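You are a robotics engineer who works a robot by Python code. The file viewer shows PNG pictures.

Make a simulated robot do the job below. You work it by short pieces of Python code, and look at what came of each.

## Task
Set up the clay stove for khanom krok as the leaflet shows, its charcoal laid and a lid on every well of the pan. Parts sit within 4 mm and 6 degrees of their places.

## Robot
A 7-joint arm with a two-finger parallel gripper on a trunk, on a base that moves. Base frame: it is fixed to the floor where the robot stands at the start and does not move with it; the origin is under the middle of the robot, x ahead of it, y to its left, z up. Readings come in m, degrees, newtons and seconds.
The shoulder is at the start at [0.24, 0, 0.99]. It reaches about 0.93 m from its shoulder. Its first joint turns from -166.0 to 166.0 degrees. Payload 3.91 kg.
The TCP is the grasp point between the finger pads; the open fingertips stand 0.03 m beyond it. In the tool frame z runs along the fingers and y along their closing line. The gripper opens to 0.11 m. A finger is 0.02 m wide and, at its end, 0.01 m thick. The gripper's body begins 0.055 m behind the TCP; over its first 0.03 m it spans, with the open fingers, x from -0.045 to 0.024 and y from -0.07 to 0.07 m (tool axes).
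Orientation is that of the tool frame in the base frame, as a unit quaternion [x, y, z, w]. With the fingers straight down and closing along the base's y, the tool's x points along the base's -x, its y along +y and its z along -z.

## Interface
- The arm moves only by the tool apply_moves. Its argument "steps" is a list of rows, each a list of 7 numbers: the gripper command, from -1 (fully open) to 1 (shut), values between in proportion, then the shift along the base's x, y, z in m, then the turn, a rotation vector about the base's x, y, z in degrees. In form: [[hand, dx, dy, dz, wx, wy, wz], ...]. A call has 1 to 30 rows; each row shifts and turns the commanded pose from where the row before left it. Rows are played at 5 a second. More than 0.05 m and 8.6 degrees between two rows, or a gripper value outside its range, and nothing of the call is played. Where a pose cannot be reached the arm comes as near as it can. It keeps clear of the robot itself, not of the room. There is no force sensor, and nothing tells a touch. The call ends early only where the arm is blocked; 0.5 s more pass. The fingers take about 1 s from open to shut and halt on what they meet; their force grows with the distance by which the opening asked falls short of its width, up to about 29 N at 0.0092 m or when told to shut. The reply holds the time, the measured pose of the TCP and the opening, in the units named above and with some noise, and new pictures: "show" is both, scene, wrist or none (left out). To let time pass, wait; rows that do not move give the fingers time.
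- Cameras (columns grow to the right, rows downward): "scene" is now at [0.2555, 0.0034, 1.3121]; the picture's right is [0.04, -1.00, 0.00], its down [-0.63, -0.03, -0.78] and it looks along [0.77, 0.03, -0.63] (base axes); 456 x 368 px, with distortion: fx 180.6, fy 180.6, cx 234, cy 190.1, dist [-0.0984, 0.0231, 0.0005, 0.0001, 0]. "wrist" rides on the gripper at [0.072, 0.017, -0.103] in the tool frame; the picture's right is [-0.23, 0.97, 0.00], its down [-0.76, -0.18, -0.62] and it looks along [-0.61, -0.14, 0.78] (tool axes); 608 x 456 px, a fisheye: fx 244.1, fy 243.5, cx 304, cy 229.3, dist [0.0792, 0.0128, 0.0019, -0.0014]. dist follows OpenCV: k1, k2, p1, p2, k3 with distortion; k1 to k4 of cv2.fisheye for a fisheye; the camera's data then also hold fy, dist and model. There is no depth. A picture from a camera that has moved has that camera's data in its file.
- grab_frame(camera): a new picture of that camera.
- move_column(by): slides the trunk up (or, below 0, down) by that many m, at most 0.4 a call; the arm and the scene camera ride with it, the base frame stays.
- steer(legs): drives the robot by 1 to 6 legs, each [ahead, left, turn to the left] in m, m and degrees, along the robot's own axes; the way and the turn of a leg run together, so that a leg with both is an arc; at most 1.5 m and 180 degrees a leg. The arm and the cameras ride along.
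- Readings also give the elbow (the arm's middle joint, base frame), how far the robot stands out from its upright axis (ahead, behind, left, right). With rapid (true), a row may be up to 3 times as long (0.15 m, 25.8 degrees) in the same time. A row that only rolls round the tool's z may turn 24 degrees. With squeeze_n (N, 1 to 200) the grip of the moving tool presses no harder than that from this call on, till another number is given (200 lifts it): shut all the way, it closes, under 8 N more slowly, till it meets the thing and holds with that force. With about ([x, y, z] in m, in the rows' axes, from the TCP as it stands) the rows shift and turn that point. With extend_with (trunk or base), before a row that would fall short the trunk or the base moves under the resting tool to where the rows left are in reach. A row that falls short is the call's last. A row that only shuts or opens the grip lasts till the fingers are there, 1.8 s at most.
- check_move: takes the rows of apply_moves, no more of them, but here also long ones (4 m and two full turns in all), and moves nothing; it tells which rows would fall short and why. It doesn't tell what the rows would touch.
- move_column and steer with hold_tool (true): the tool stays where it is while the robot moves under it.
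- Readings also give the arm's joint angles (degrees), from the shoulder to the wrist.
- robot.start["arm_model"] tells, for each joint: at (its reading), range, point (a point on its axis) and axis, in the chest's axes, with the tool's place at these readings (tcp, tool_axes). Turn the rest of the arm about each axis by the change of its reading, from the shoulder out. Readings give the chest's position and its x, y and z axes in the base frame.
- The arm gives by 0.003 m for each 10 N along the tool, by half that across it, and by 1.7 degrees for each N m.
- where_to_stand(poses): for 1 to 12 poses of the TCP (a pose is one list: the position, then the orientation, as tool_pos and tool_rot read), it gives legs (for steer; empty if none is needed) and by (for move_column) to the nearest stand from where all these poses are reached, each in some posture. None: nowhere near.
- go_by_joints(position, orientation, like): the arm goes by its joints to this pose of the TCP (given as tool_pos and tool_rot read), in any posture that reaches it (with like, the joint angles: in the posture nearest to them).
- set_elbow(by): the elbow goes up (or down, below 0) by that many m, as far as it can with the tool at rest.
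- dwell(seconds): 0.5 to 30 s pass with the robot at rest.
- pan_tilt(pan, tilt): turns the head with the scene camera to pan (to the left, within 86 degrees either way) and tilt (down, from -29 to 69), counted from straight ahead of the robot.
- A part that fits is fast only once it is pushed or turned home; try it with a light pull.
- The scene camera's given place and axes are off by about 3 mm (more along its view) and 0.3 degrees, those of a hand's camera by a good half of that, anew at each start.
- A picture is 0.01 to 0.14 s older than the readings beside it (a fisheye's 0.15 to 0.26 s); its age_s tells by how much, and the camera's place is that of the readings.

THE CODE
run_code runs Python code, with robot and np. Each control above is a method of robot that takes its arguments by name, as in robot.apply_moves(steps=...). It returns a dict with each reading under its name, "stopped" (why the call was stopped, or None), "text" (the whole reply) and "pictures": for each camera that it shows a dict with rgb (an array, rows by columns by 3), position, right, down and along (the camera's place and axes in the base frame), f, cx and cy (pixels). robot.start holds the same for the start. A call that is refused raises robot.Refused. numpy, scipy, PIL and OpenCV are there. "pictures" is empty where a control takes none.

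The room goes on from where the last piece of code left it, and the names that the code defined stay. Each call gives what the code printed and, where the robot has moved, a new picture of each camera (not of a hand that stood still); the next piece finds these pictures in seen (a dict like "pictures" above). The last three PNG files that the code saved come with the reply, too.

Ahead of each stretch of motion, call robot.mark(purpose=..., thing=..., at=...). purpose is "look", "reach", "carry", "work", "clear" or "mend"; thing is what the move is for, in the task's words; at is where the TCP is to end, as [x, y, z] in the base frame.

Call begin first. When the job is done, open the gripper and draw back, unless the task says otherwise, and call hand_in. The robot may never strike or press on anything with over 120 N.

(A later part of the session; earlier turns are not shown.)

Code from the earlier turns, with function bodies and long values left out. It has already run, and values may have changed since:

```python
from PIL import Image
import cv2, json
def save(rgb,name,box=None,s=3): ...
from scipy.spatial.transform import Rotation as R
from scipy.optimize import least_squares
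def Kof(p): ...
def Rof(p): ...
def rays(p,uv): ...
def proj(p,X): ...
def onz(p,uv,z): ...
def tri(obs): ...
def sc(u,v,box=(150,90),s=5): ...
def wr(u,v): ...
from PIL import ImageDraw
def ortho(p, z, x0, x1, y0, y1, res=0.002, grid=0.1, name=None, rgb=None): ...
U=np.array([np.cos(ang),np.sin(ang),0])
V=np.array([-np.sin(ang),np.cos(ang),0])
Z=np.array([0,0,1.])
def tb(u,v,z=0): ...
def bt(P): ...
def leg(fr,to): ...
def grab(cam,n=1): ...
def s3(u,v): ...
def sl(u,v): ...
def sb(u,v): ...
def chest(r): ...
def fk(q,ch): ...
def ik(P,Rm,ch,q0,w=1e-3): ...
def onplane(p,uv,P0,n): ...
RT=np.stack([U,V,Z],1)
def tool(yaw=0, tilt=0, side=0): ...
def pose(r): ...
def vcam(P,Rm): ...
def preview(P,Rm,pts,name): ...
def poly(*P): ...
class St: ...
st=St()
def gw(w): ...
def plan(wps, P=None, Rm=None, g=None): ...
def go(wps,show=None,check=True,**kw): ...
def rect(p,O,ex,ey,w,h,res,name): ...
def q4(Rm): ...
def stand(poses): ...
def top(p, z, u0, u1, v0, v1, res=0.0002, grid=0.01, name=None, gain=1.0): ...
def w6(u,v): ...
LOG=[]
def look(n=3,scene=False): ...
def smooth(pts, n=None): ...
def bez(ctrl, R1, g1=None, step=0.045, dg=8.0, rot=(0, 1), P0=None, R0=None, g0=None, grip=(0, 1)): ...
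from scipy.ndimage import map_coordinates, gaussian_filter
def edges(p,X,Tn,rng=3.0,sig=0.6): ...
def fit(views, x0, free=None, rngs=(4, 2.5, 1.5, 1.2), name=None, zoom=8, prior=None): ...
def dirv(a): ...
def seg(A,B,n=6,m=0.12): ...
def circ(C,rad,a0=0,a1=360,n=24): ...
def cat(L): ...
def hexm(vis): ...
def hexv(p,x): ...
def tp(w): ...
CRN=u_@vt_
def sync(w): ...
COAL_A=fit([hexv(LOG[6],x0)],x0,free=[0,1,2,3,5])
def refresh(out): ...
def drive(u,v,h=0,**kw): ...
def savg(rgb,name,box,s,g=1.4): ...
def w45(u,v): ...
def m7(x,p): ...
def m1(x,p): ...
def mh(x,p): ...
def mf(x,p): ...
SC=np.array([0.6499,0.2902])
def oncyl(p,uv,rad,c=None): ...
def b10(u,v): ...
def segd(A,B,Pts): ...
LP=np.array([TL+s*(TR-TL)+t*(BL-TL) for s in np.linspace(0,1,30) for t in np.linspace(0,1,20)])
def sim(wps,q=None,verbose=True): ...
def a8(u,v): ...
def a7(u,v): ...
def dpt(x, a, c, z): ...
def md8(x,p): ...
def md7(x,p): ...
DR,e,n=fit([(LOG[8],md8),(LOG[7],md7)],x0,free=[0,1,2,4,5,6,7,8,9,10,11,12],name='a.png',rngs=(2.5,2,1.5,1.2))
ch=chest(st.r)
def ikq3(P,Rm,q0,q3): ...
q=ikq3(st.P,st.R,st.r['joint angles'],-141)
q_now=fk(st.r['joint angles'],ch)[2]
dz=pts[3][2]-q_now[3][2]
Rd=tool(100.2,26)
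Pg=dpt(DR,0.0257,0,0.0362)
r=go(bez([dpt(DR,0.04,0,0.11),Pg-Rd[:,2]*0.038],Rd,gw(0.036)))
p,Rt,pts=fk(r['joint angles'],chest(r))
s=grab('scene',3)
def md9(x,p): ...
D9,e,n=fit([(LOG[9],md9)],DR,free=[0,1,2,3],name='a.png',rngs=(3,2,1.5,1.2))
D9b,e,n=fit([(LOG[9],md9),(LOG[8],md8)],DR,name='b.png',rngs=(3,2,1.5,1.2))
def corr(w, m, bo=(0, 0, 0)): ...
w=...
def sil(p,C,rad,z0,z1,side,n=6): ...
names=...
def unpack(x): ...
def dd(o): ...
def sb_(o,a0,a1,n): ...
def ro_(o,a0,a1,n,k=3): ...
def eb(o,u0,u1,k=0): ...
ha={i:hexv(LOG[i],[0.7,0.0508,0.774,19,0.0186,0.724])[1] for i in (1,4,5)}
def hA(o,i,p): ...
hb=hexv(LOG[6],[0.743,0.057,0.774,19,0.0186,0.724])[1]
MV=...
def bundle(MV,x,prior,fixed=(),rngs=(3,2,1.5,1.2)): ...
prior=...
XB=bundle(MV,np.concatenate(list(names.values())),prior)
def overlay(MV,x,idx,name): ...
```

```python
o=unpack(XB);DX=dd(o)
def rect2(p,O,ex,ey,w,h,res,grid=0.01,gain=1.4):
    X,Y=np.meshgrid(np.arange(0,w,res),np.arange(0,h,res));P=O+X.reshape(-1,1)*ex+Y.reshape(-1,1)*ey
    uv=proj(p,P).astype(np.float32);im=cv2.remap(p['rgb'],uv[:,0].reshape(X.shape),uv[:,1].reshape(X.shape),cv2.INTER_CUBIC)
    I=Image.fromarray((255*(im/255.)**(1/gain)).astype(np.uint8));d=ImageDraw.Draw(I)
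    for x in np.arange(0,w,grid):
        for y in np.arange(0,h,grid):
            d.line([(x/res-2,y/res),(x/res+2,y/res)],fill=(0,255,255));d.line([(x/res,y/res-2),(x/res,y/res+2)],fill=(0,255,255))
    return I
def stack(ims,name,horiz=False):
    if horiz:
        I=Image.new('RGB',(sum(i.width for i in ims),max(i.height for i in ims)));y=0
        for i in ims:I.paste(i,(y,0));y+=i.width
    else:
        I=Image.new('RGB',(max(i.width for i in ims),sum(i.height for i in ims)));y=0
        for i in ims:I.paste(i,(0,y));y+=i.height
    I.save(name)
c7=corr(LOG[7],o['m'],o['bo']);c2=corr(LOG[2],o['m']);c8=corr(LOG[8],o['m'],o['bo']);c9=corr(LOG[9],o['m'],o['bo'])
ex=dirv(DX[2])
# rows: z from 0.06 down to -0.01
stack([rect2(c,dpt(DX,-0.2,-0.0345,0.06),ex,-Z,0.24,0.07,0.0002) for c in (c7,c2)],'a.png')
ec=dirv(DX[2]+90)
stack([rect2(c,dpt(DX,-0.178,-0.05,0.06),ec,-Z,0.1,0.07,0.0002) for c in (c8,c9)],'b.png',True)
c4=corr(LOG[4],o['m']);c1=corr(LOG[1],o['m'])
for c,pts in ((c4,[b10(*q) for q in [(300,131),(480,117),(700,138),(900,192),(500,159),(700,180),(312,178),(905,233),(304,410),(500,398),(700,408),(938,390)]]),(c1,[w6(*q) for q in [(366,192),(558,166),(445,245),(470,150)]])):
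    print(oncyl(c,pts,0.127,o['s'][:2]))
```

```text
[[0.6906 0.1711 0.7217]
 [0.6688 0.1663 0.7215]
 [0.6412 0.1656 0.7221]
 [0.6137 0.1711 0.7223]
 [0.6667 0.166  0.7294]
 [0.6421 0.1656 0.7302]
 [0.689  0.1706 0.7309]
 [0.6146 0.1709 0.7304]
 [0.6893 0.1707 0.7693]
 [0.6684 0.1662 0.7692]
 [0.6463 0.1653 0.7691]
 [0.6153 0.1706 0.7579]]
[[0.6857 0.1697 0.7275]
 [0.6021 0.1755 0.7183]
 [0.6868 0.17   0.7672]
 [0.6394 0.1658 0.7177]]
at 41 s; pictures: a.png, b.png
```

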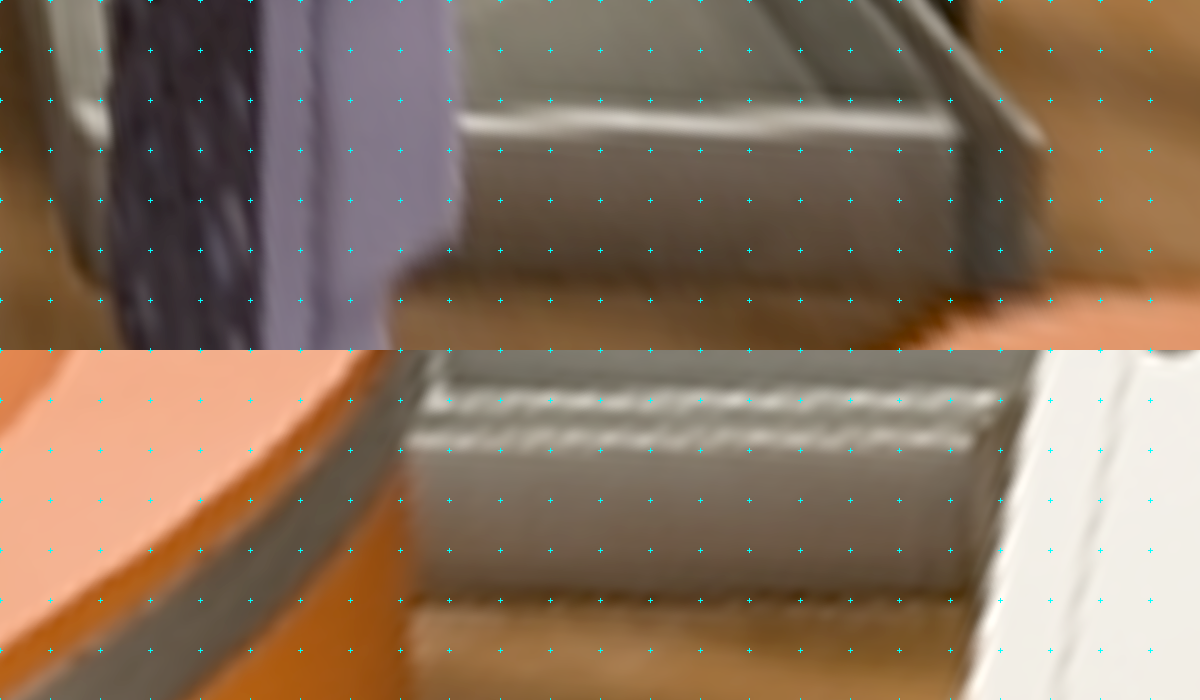

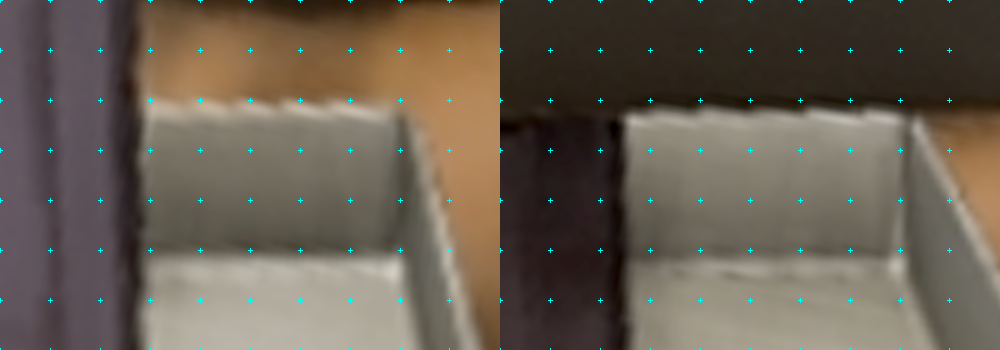

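```python
DG=np.array([0.6913,0.5587,10.4,0.722,0.0436,0.043,0.034,0.030,0.187,0.026,0.0057,0.032,0.011])
Rd=tool(100.4,26);Pg=dpt(DG,0.026,0,0.037)
r=go([(Pg,Rd,None,0.02),(None,None,1.0)],squeeze_n=200)
w=look();sync(w)
savg(w['rgb'],'a.png',(200,120,420,290),5,1.8)
```

```text
t 41.8 tcp [0.7155 0.5602 0.7586] err mm [-1.3 -3.2 -0.4] deg [ 0.1   0.3  -0.07] grip 0.0135 q [58.5, 84.9, -121.1, 53.5, 131.5, -72.7, -118.5] elbow [0.7271 0.2608 1.1   ] chest z 1.153
{"joints allow a turn about the tool's z of": [300.0, -60.0]}
pic 10 cam in tool [ 0.0714  0.0166 -0.1049] vs cmd [ 0.0704  0.0198 -0.1033]
sync mm [-1.  -2.6  1.4] deg [ 0.12  0.21 -0.13]
at 42 s; pictures: scene, wrist, a.png
```

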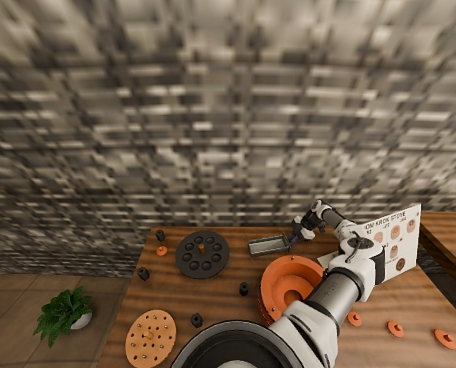

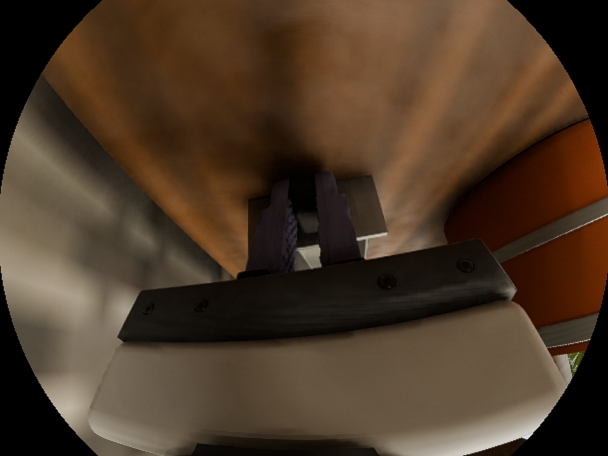

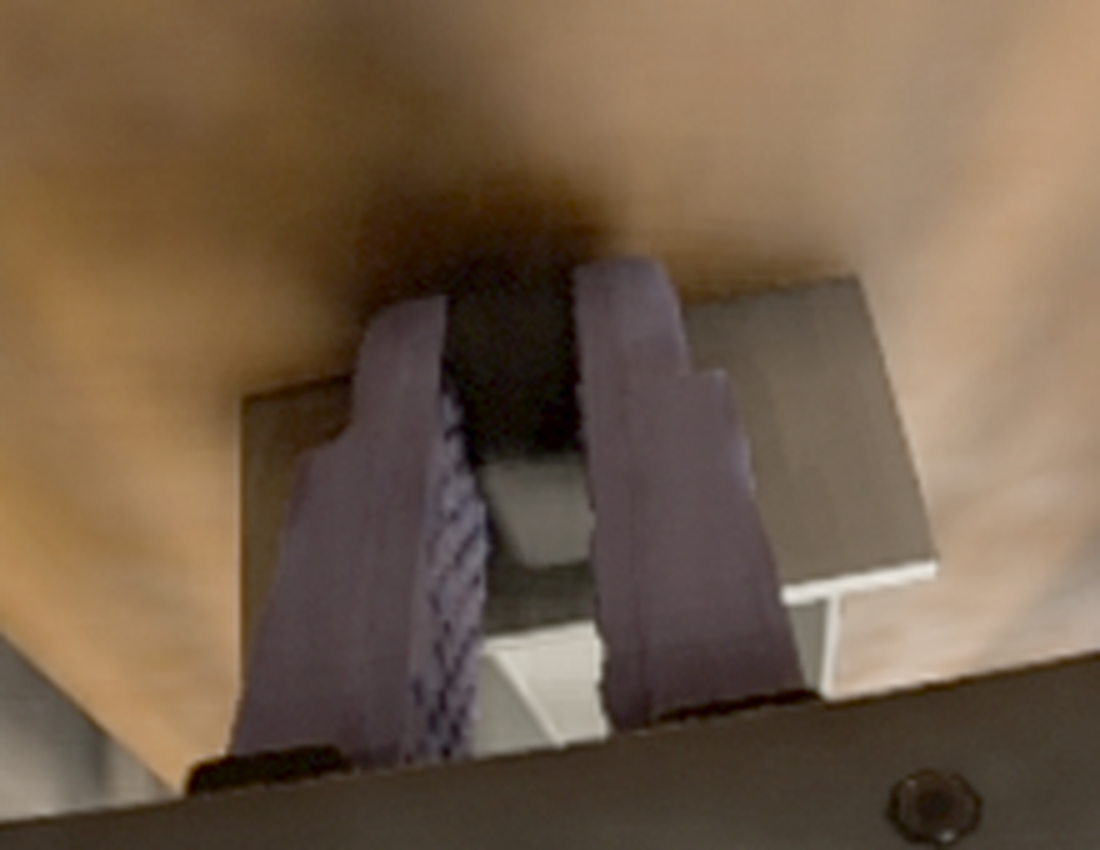

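```python
Sg=grab('scene',4)
GRIP_D=(st.P.copy(),st.R.copy())
robot.mark(purpose="carry",thing="the ash drawer",at=list(tb(0.65,0.134,0.771)))
r=go([(st.P+0.012*Z,None,None),(st.P+0.06*Z-0.004*U,None,None,0.025)])
w=look();s=grab('scene',4)
savg(w['rgb'],'a.png',(200,120,420,290),5,1.8)
stack([Image.fromarray(x['rgb']).crop((235,190,435,310)).resize((1200,720),Image.LANCZOS) for x in (Sg,s)],'b.png')
```

```text
t 43.0 tcp [0.7137 0.5603 0.8173] err mm [ 1.8 -0.4 -3.1] deg [-0.09 -0.17 -0.03] grip 0.0135 q [61.3, 91.1, -119.4, 60.8, 132.4, -74.1, -114.4] elbow [0.7391 0.2496 1.1441] chest z 1.1537
{"joints allow a turn about the tool's z of": [300.0, -60.0]}
pic 11 cam in tool [ 0.0713  0.0156 -0.1039] vs cmd [ 0.0739  0.0163 -0.102 ]
at 43 s; pictures: scene, wrist, a.png, b.png
```

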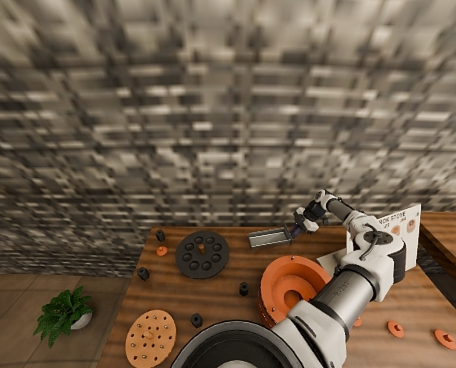

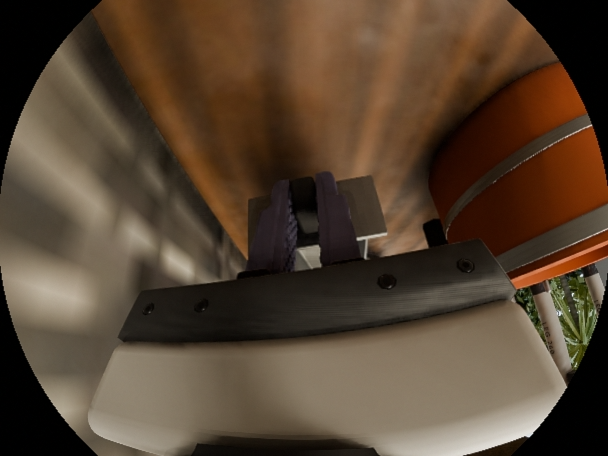

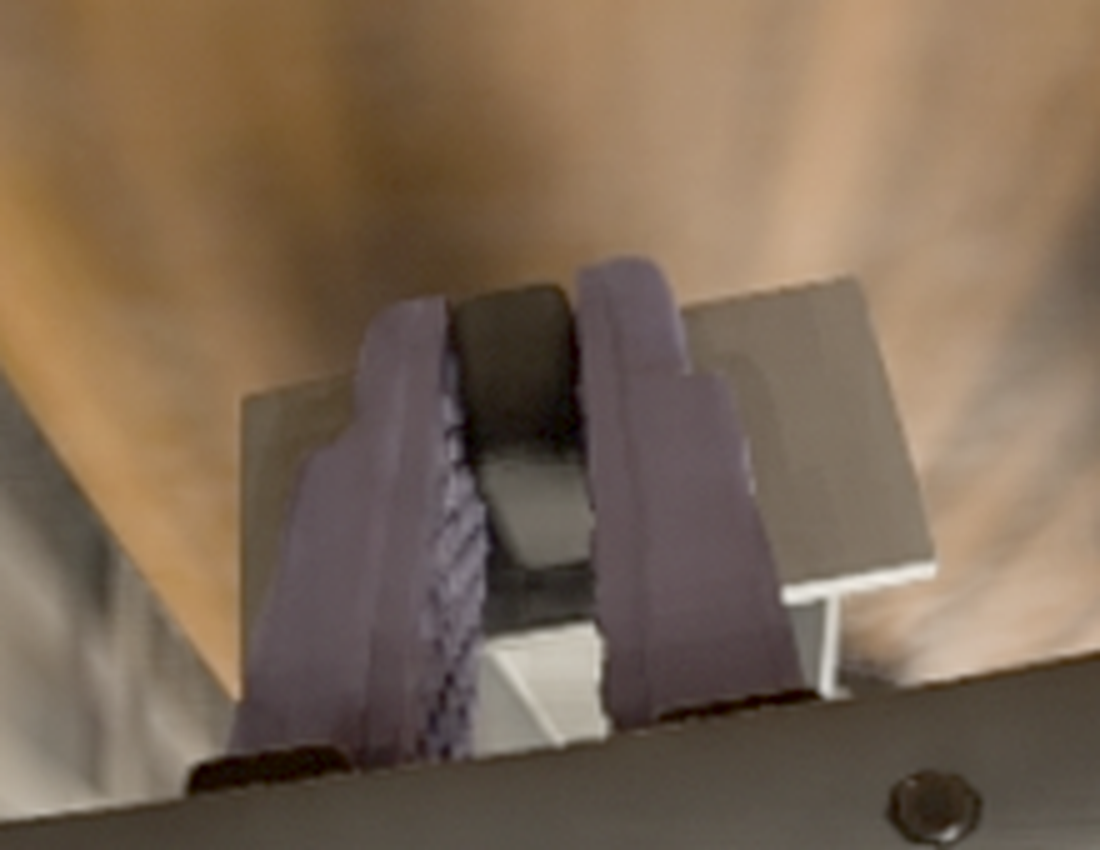

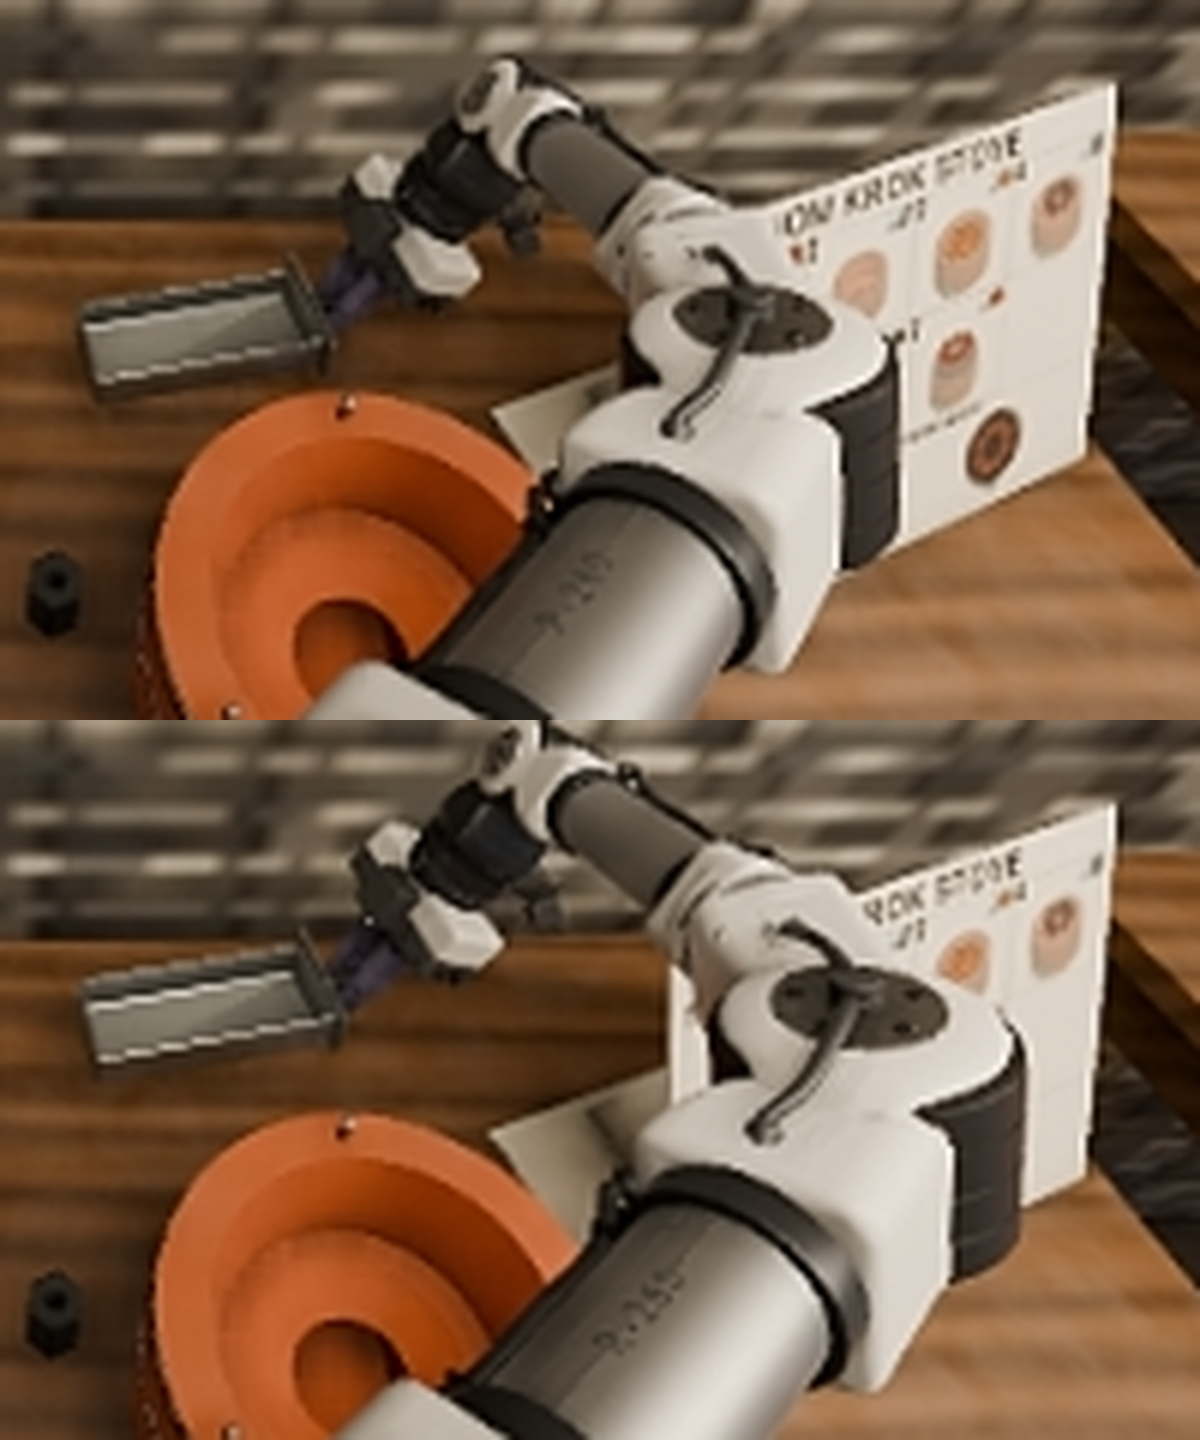

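```python
sync(LOG[11])
PG,RG=GRIP_D
Rin=R.from_rotvec([0,0,np.radians(-100.3)]).as_matrix()@RG
print(np.degrees(R.from_matrix(Rin@tool(0,26).T).as_rotvec())@RT)
wp=bez([tb(0.70,0.555,1.0),tb(0.66,0.47,0.99),tb(0.555,0.26,0.955)],Rin,rot=(0.15,1))
q=sim(wp)
for P,Rm,*_ in wp:
    pts=np.array([P+Rm@RG.T@(dpt(DG,a,c,0)-PG) for a in (0,-.19) for c in(-.044,.044)]);print(np.round([bt(pts)[:,1].max(),pts[:,2].min()],3),end='')
def chest_at(u,v,h,z=1.153):
    Rz=R.from_rotvec([0,0,np.radians(68.2+h)]).as_matrix();return tb(u,v,z)+Rz@np.array([.1403,0,0]),Rz
print()
for P in (tb(.65,-.06,.955),tb(.65,-.06,.77),tb(.65,.04,.77),tb(.65,.135,.77)):
    q,e,ea=ik(P,Rin,chest_at(.53,-.51,0),q);print(np.round(q),e,bt(fk(q,chest_at(.53,-.51,0))[2][3]))
print(robot.check_move(steps=plan(wp)[0])['text'])
```

```text
sync mm [ 1.5  0.9 -2.3] deg [-0.02 -0.33 -0.02]
[ 0.1832 -0.1533 -0.0252]
[0.7094 0.5583 0.8597] [  63.   96. -118.   66.  134.  -75. -112.] err 0.000 elbow [0.7466 0.2397 1.1725] leaflet: fore 0.113 wrist 0.148
[0.7041 0.5513 0.8948] [  66.  100. -116.   72.  135.  -74. -107.] err 0.000 elbow [0.7533 0.2231 1.1991] leaflet: fore 0.137 wrist 0.145
[0.698  0.5416 0.9203] [  70.  104. -116.   78.  137.  -70.  -98.] err 0.000 elbow [0.7601 0.2004 1.2242] leaflet: fore 0.153 wrist 0.140
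[0.6896 0.5269 0.9425] [  74.  108. -115.   86.  139.  -65.  -90.] err 0.000 elbow [0.764  0.1746 1.2504] leaflet: fore 0.167 wrist 0.137
[0.6789 0.507  0.9589] [  79.  112. -114.   94.  141.  -59.  -82.] err 0.000 elbow [0.7642 0.1468 1.277 ] leaflet: fore 0.175 wrist 0.138
[0.6669 0.4838 0.9689] [  83.  117. -114.  103.  142.  -53.  -75.] err 0.000 elbow [0.76   0.1195 1.303 ] leaflet: fore 0.184 wrist 0.144
[0.6544 0.4593 0.9738] [  88.  121. -114.  111.  143.  -46.  -68.] err 0.000 elbow [0.7512 0.0951 1.3286] leaflet: fore 0.197 wrist 0.155
[0.6419 0.4343 0.9754] [  93.  124. -112.  119.  140.  -40.  -58.] err 0.000 elbow [0.7446 0.0692 1.3439] leaflet: fore 0.214 wrist 0.170
[0.6294 0.4093 0.9749] [  98.  124. -109.  126.  132.  -36.  -44.] err 0.000 elbow [0.7438 0.0393 1.3455] leaflet: fore 0.235 wrist 0.189
[0.6169 0.3843 0.973 ] [ 104.  124. -106.  133.  122.  -32.  -29.] err 0.000 elbow [0.7405 0.0123 1.3468] leaflet: fore 0.260 wrist 0.211
[0.6045 0.3593 0.9702] [ 108.  124. -104.  140.  110.  -30.  -11.] err 0.000 elbow [ 0.7355 -0.0121  1.3479] leaflet: fore 0.288 wrist 0.233
[0.5921 0.3344 0.9668] [ 113.  124. -102.  147.   97.  -30.    7.] err 0.000 elbow [ 0.7294 -0.0338  1.3487] leaflet: fore 0.317 wrist 0.254
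[0.5798 0.3096 0.9631] [ 114.  124. -103.  147.  101.  -31.   10.] err 0.018 elbow [ 0.728  -0.0387  1.3486] leaflet: fore 0.317 wrist 0.258
[0.5674 0.2848 0.9591] [ 114.  124. -103.  147.  104.  -33.   13.] err 0.035 elbow [ 0.7269 -0.0425  1.3484] leaflet: fore 0.316 wrist 0.262
[0.555 0.26  0.955] [ 115.  124. -103.  147.  107.  -36.   17.] err 0.053 elbow [ 0.7261 -0.0453  1.3481] leaflet: fore 0.315 wrist 0.267
[0.6  0.82][0.594 0.855][0.589 0.881][0.602 0.903][0.608 0.92 ][0.609 0.93 ][0.607 0.935][0.602 0.936][0.594 0.936][0.583 0.934][0.568 0.931][0.55  0.928][0.529 0.924][0.504 0.921][0.475 0.917]
[ 115.  124. -103.  147.  106.  -36.   18.] 0.05095875466446163 [ 0.8186 -0.368   1.3476]
[ 127.   76. -137.  147.   27.  -57.   36.] 0.00891171651964742 [ 0.818  -0.4569  1.0397]
[ 110.   67. -124.  139.   33.  -67.   41.] 7.763200847679025e-07 [ 0.8434 -0.3533  0.993 ]
[  94.   63. -112.  126.   39.  -69.   41.] 6.535256165464353e-07 [ 0.8464 -0.2579  0.9782]
would fall short: row 13, 14, 15 (row 13: joint 4 at its end (1 is at the shoulder); short by 0.028 m and 8.0 degrees; the last pose is in reach with the trunk moved by -0.25 m; with extend_with the robot looks for a place from which the rows are in reach)
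at 43 s; pictures: scene, wrist
```

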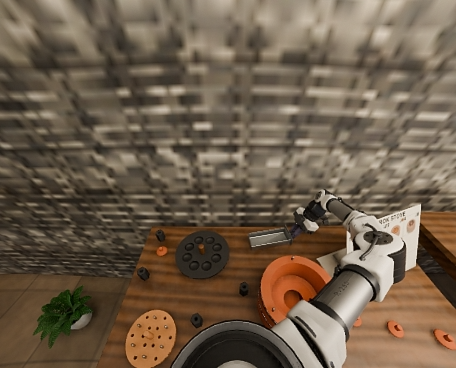

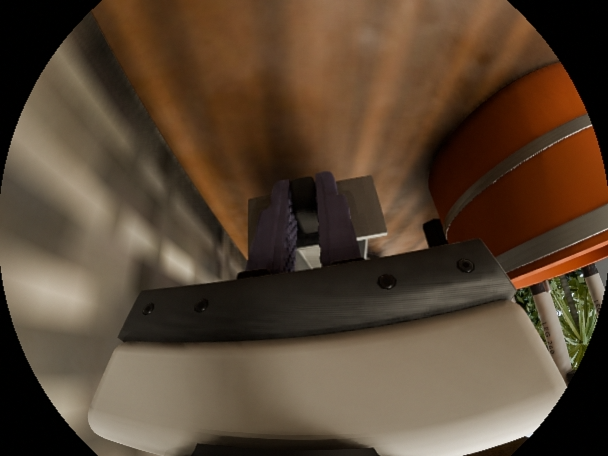

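```python
hB=-20;shB=np.array([0.42,-0.145]);baseB=shB-0.2403*np.array([np.sin(np.radians(-hB)),np.cos(np.radians(hB))]);print(baseB)
def rz(a): return R.from_rotvec([0,0,np.radians(a)]).as_matrix()
def to_now(P,Rm,base,h):
    x,y,hh=st.r['robot x, y, heading'];M=rz(hh-68.2-h);return np.array([x,y,0])+M@(P-tb(*base)),M@Rm
PA,RA=to_now(tb(0.71,-0.04,0.95),Rin,baseB,hB);print(bt(PA))
wp=bez([tb(0.70,0.555,1.0),tb(0.68,0.45,0.98),PA],RA,rot=(0.15,1))
q=sim(wp)
for P in (tb(.71,-.04,.95),tb(.69,-.058,.89),tb(.66,-.06,.83),tb(.65,-.06,.77),tb(.65,0,.77),tb(.65,.06,.77),tb(.65,.135,.77)):
    q,e,ea=ik(P,Rin,chest_at(*baseB,hB),q);print(np.round(q),round(e,4),bt(fk(q,chest_at(*baseB,hB))[2][3]))
print(robot.check_move(steps=plan(wp)[0])['text'])
P,Rm=to_now(tb(.65,-.06,.83),Rin,baseB,hB);P2,_=to_now(tb(.65,-.06,.77),Rin,baseB,hB);P3,_=to_now(tb(.65,.135,.77),Rin,baseB,hB)
print(robot.check_move(steps=plan(wp+[(P,Rm,None),(P2,Rm,None),(P3,Rm,None)])[0])['text'])
```

```text
[ 0.3378 -0.3708]
[0.6764 0.2467 0.95  ]
[0.7098 0.5577 0.8608] [  63.   96. -118.   66.  134.  -75. -112.] err 0.000 elbow [0.747  0.239  1.1733] leaflet: fore 0.114 wrist 0.147
[0.7057 0.5486 0.8974] [  67.  100. -116.   72.  136.  -74. -106.] err 0.000 elbow [0.7552 0.2189 1.2019] leaflet: fore 0.138 wrist 0.141
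[0.7012 0.5335 0.9269] [  72.  105. -115.   80.  138.  -70.  -97.] err 0.000 elbow [0.763  0.1903 1.231 ] leaflet: fore 0.155 wrist 0.133
[0.6962 0.5096 0.9498] [  78.  109. -114.   89.  140.  -65.  -90.] err 0.000 elbow [0.7674 0.156  1.2599] leaflet: fore 0.165 wrist 0.124
[0.6914 0.4793 0.9631] [  84.  114. -114.   98.  141.  -59.  -83.] err 0.000 elbow [0.7673 0.1189 1.2865] leaflet: fore 0.169 wrist 0.119
[0.6874 0.4465 0.9687] [  90.  118. -113.  107.  142.  -52.  -77.] err 0.000 elbow [0.7622 0.0829 1.3101] leaflet: fore 0.177 wrist 0.121
[0.6843 0.4131 0.9695] [  96.  122. -114.  115.  143.  -46.  -72.] err 0.000 elbow [0.7523 0.0498 1.3317] leaflet: fore 0.192 wrist 0.131
[0.6817 0.3797 0.9675] [ 103.  124. -112.  122.  141.  -40.  -65.] err 0.000 elbow [0.7428 0.015  1.3437] leaflet: fore 0.213 wrist 0.148
[0.6798 0.3464 0.964 ] [ 110.  124. -110.  128.  135.  -37.  -56.] err 0.000 elbow [ 0.7347 -0.0242  1.3448] leaflet: fore 0.238 wrist 0.167
[0.6783 0.3131 0.9597] [ 118.  124. -109.  134.  128.  -33.  -47.] err 0.000 elbow [ 0.7219 -0.0615  1.3455] leaflet: fore 0.268 wrist 0.184
[0.6771 0.2799 0.9549] [ 125.  124. -108.  139.  121.  -31.  -38.] err 0.000 elbow [ 0.7046 -0.0972  1.3459] leaflet: fore 0.299 wrist 0.202
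[0.6764 0.2467 0.95  ] [ 133.  124. -108.  144.  114.  -29.  -29.] err 0.000 elbow [ 0.6825 -0.1309  1.346 ] leaflet: fore 0.331 wrist 0.221
[ 132.  124. -108.  144.  114.  -29.  -29.] 0.0 [ 0.5911 -0.399   1.3454]
[ 129.  119. -121.  146.   93.  -23.  -18.] 0.0 [ 0.6101 -0.4075  1.3136]
[ 132.  104. -128.  146.   67.  -32.   -5.] 0.0 [ 0.611  -0.4452  1.2179]
[ 132.   93. -136.  142.   55.  -35.   -3.] 0.0 [ 0.6086 -0.4536  1.147 ]
[ 125.   85. -131.  141.   50.  -44.    6.] 0.0 [ 0.6451 -0.4225  1.0972]
[ 116.   78. -126.  138.   48.  -51.   13.] 0.0 [ 0.6821 -0.3754  1.0578]
[ 103.   72. -120.  132.   48.  -57.   19.] 0.0 [ 0.7186 -0.3035  1.0243]
would fall short: row 11, 12 (row 11: the arm would meet the robot's body; short by 0.022 m and 5.0 degrees; another posture of the arm reaches the last pose; with extend_with the robot looks for a place from which the rows are in reach)
would fall short: row 11, 12, 13, 14, 15, 16, 17, 18 (row 11: the arm would meet the robot's body; short by 0.022 m and 5.0 degrees; another posture of the arm reaches the last pose; with extend_with the robot looks for a place from which the rows are in reach)
at 43 s; pictures: scene, wrist
```

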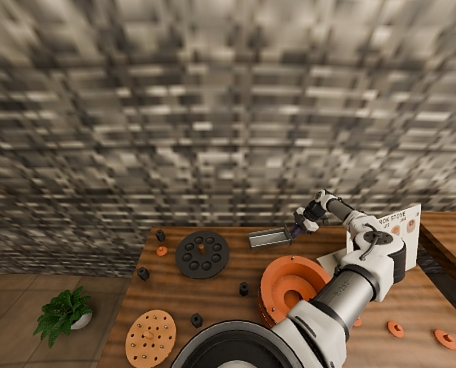

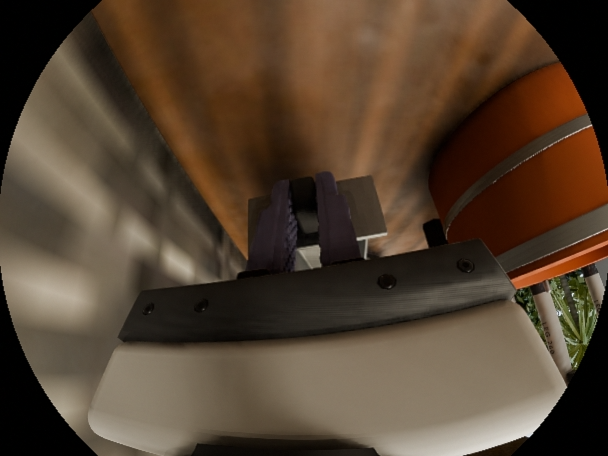

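```python
baseB=np.array([0.50,-0.645])
PA,RA=to_now(tb(0.651,-0.058,0.945),Rin,baseB,0);print(bt(PA))
wp=bez([tb(0.70,0.555,0.98),tb(0.66,0.48,0.965),PA],RA,rot=(0.2,1))
for P,Rm,*_ in wp:
    pts=np.array([P+Rm@RG.T@(dpt(DG,a,c,0)-PG) for a in (0,-.19) for c in(-.044,.044)]);print(np.round([bt(pts)[:,1].min(),bt(pts)[:,1].max(),pts[:,2].min()],3),end='')
P2,Rm=to_now(tb(.65,-.058,.77),Rin,baseB,0);P3,_=to_now(tb(.65,.135,.77),Rin,baseB,0)
t=robot.check_move(steps=plan(wp+[(P2,Rm,None),(P3,Rm,None)])[0])['text'];print(t)
if 'every row' in t:
    r=go(wp)
    w=look()
    r=drive(*baseB,0)
    w=look();s=grab('scene',4);SB1=s
    save(s['rgb'],'a.png',(180,170,380,340),6)
```

```text
[0.5923 0.3964 0.945 ]
[0.478 0.599 0.823][0.492 0.596 0.849][0.506 0.604 0.866][0.502 0.625 0.882][0.497 0.641 0.896][0.489 0.653 0.906][0.481 0.661 0.913][0.472 0.665 0.917][0.463 0.666 0.918][0.454 0.662 0.917][0.446 0.655 0.916][0.438 0.644 0.913][0.43  0.629 0.91 ][0.42  0.611 0.907]every row is in reach
t 47.3 tcp [0.5921 0.3956 0.9438] err mm [-0.2 -0.8 -1.2] deg [ 0.07  0.17 -0.26] grip 0.0135 q [103.0, 79.1, -91.5, 142.7, 65.4, -77.4, 40.4] elbow [0.7851 0.0046 1.0842] chest z 1.1538
{"joints allow a turn about the tool's z of": [150.0, -170.0]}
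pic 12 cam in tool [ 0.0711  0.0174 -0.1032] vs cmd [ 0.0723  0.0179 -0.1024]
t 50.2 None base [ 0.4941 -0.6481] -0.8 tcp [ 0.6519 -0.0616  0.9451] q [103.1, 79.0, -91.5, 142.7, 65.3, -77.3, 40.3] elbow [ 0.8502 -0.454   1.0827] chest z 1.1529 {}
pic 13 cam in tool [ 0.0717  0.0194 -0.1041] vs cmd [ 0.072  0.017 -0.103]
at 50 s; pictures: scene, wrist, a.png
```

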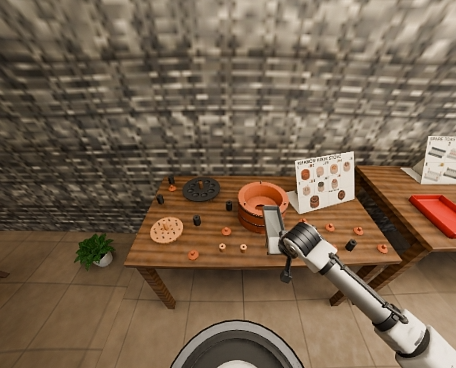

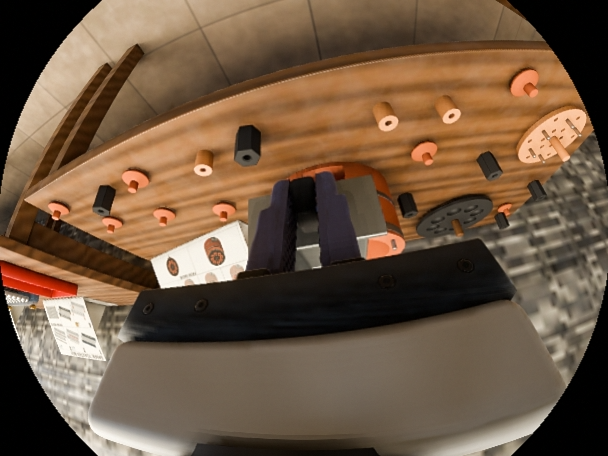

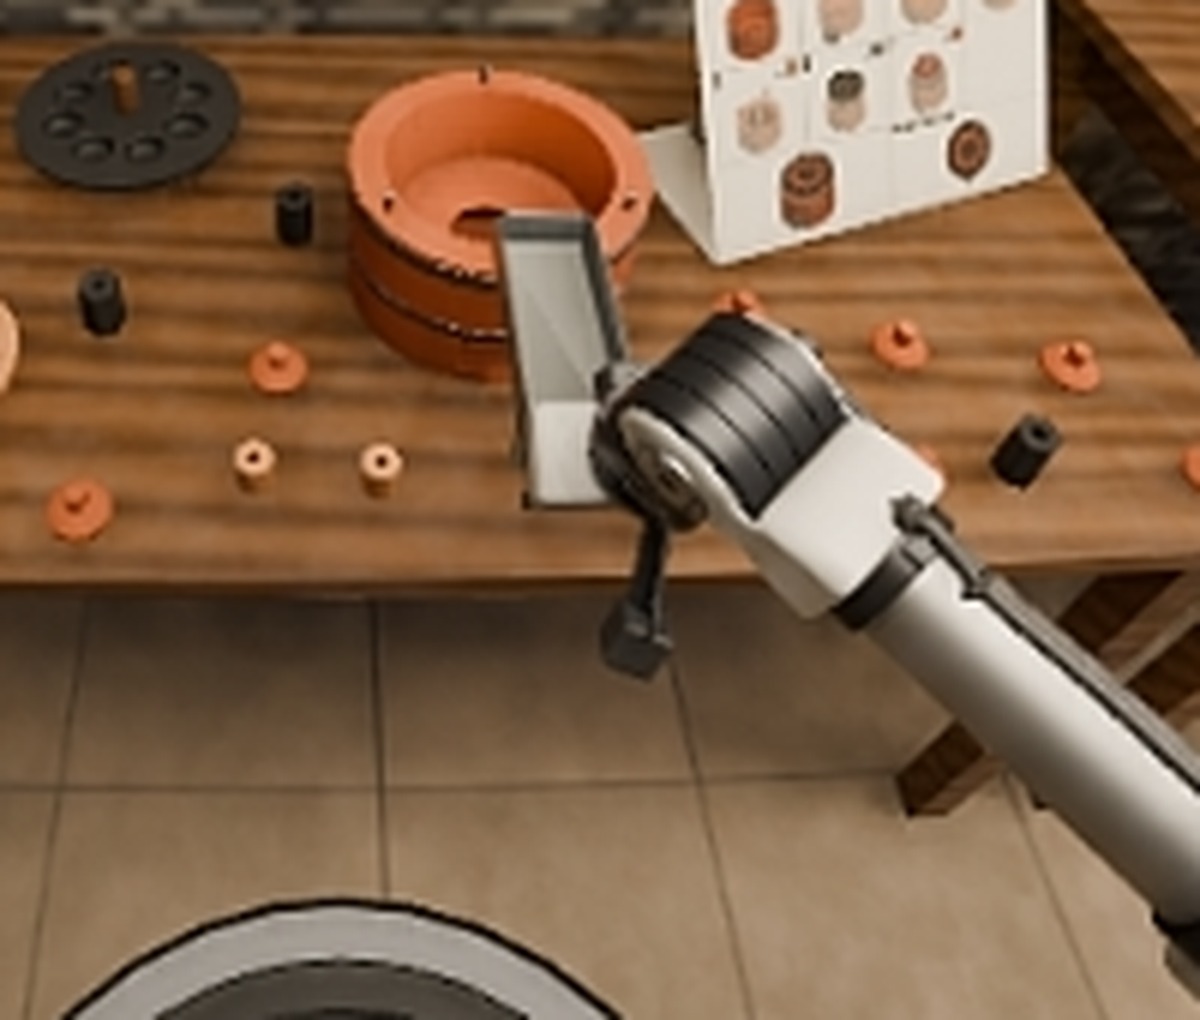

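```python
def restm(x,p):
    u,v,zt,rad,zb=x;C=np.array([u,v]);d=bt(p['position'])[:2]-C;a=np.degrees(np.arctan2(d[1],d[0]))
    L=[circ(tb(u,v,zt),rad,n=24)]
    if np.linalg.norm(d)>0.04: L+=[circ(tb(u,v,zb),rad,a-60,a+70,8),sil(p,C,rad,zb,zt,1,4),sil(p,C,rad,zb,zt,-1,4)]
    return cat(L)
for c in ((0.448,0.075),(0.545,0.072),(0.827,0.074)):
    x0=[*c,0.753,0.0135,0.7225]
    xa=fit([(LOG[i],restm) for i in (4,5,6)],x0,name='a.png',rngs=(5,3,2,1.2));print('456',xa)
    print(' 4 ',fit([(LOG[4],restm)],xa[0],free=[0,1]))
    print(' 13',fit([(LOG[13],restm)],xa[0],free=[0,1]))
    print(' 4+13',fit([(LOG[4],restm),(LOG[13],restm)],xa[0]))
x0=COAL_A[0];print(x0,fit([hexv(LOG[13],x0)],x0,free=[0,1,3]))
save(LOG[12]['rgb'],'b.png',None,2)
savg(LOG[13]['rgb'],'c.png',(200,120,420,290),5,1.8)
```

```text
456 (array([0.4562, 0.0712, 0.7599, 0.0137, 0.7288]), 0.11, 115)
 4  (array([0.4562, 0.0712, 0.7599, 0.0137, 0.7288]), 0.1, 39)
 13 (array([0.4491, 0.0673, 0.7599, 0.0137, 0.7288]), 0.1, 38)
 4+13 (array([0.4424, 0.0764, 0.7494, 0.0144, 0.7164]), 0.28, 73)
456 (array([0.5499, 0.0674, 0.7593, 0.0137, 0.7282]), 0.1, 108)
 4  (array([0.5499, 0.0673, 0.7593, 0.0137, 0.7282]), 0.09, 38)
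 13 (array([0.5506, 0.0711, 0.7593, 0.0137, 0.7282]), 0.39, 11)
 4+13 (array([0.5523, 0.0659, 0.7624, 0.0135, 0.7316]), 0.11, 50)
456 (array([0.8248, 0.0724, 0.7572, 0.0137, 0.7259]), 0.15, 118)
 4  (array([0.8248, 0.0723, 0.7572, 0.0137, 0.7259]), 0.1, 39)
 13 (array([0.8201, 0.0699, 0.7572, 0.0137, 0.7259]), 0.1, 40)
 4+13 (array([0.8288, 0.0755, 0.7505, 0.0142, 0.7183]), 0.09, 56)
[ 0.7431  0.0572  0.7745 18.5111  0.0186  0.724 ] (array([ 0.7389,  0.0553,  0.7745, 18.495 ,  0.0186,  0.724 ]), 0.11, 63)
at 50 s; pictures: a.png, b.png, c.png
```

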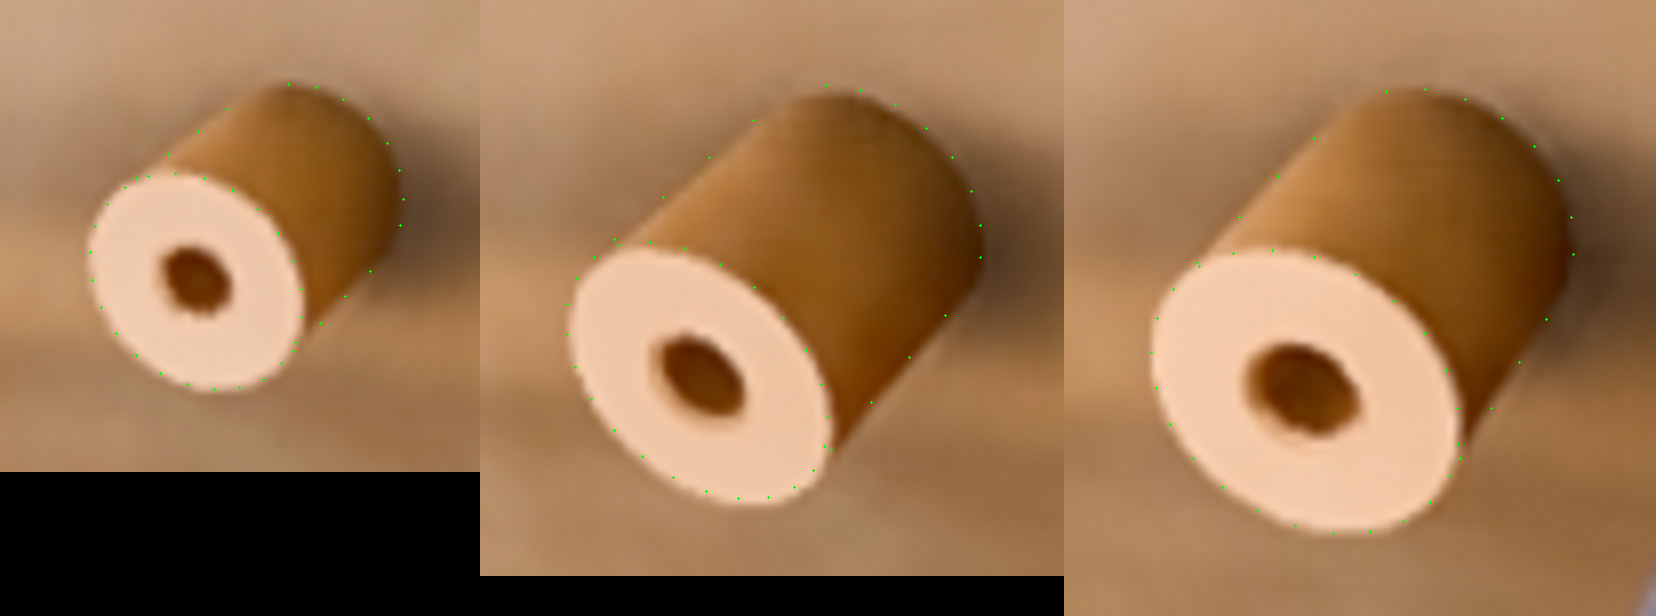

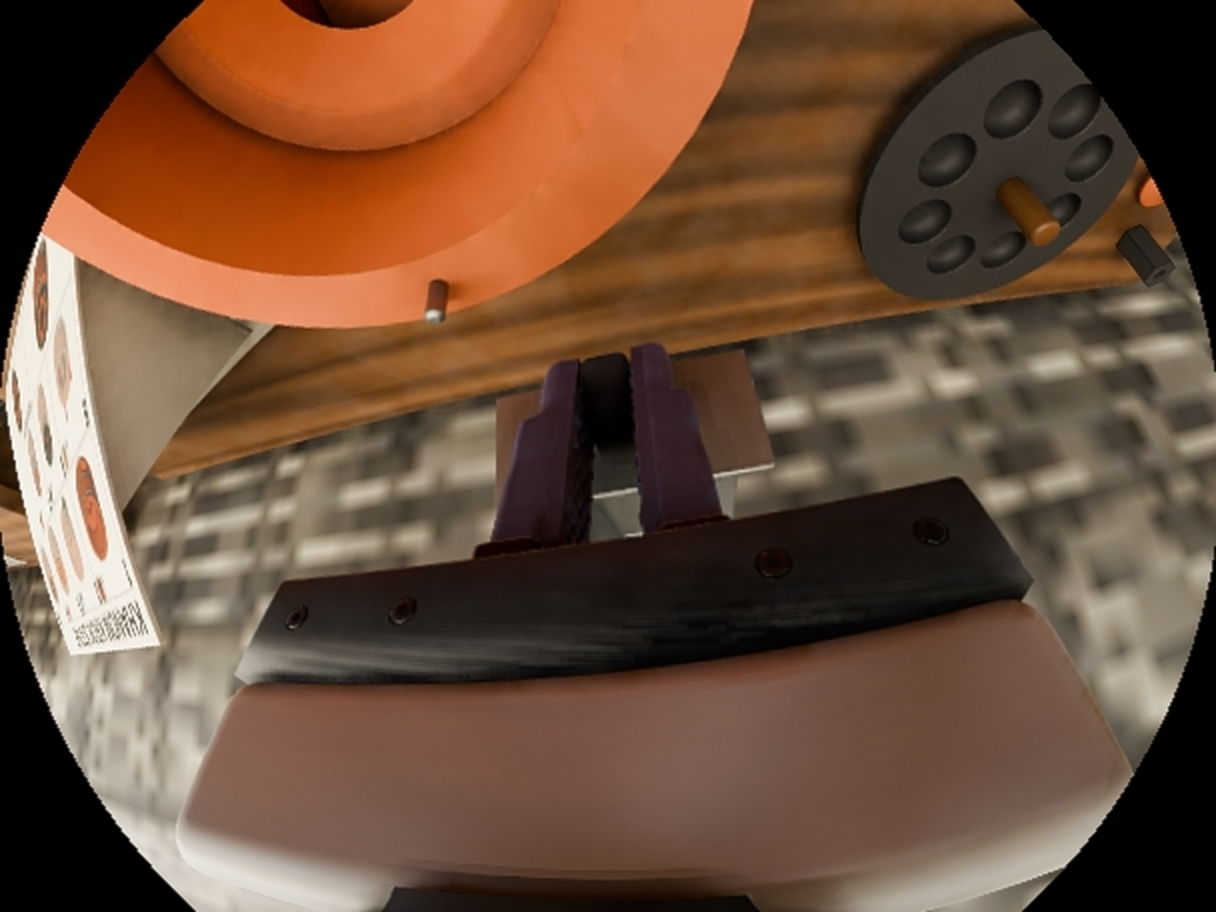

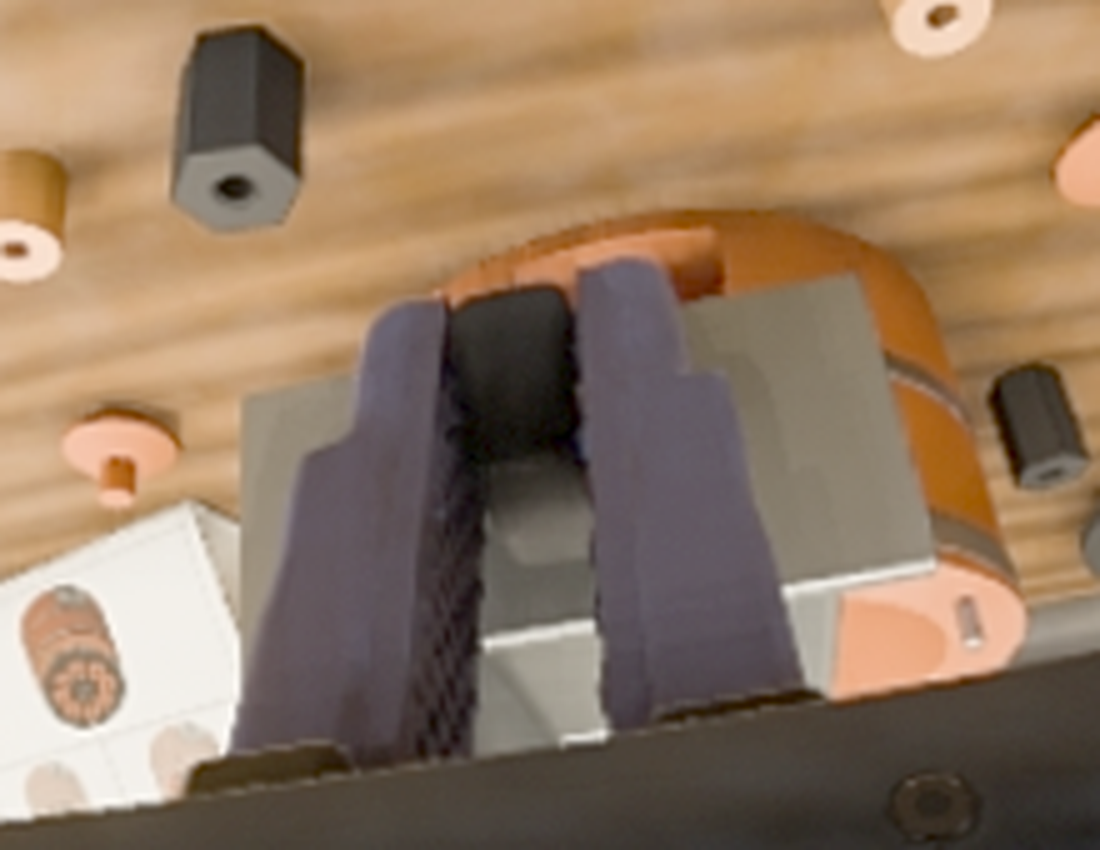

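```python
def lidm(x,p):
    u,v,zk,rk,zr,rr=x;d=bt(p['position'])[:2]-np.array([u,v]);a=np.degrees(np.arctan2(d[1],d[0]))
    return cat([circ(tb(u,v,zk),rk,n=14),circ(tb(u,v,zr),rr,a-120,a+130,25)])
x0=[0.9706,0.0643,0.753,0.007,0.729,0.025]
xa=fit([(LOG[i],lidm) for i in (1,4,6)],x0,name='a.png',rngs=(5,3,2,1.2));print(xa);LID=xa[0]
LM={'r1':('rest',0.446,0.075),'r2':('rest',0.545,0.071),'r3':('rest',0.827,0.074),
 'cA':('coal',0.7,0.051,19.5),'cA2':('coal',0.743,0.057,18.5),'cR':('coal',1.062,0.068,None),'cM':('coal',0.476,0.345,None),'cL':('coal',0.307,0.237,None),'cF1':('coal',0.06,0.40,None),'cF2':('coal',0.075,0.59,None),
 'l1':('lid',0.0972,0.527),'l2':('lid',0.4657,0.1768),'l3':('lid',0.3129,0.0457),'l4':('lid',0.8746,0.2295),'l5':('lid',1.0082,0.1903),'l6':('lid',1.1572,0.1636),'l7':('lid',0.9706,0.0643),'l8':('lid',1.2246,0.0532)}
for i,nm in ((1,'b.png'),(13,'c.png')):
    I=Image.fromarray(LOG[i]['rgb']).crop((0,0,608,280)).resize((1824,840),Image.BICUBIC);d=ImageDraw.Draw(I)
    for k,l in LM.items():
        q=(proj(LOG[i],tb(l[1],l[2],{'rest':.755,'coal':.773,'lid':.753}[l[0]]))[0]+.5)*3;d.ellipse([q[0]-2,q[1]-2,q[0]+2,q[1]+2],fill=(0,255,0));d.text((q[0]+8,q[1]),k,fill=(0,255,255))
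    I.save(nm)
```

```text
(array([0.9712, 0.0635, 0.7549, 0.0073, 0.731 , 0.0243]), 0.2, 117)
at 50 s; pictures: a.png, b.png, c.png
```

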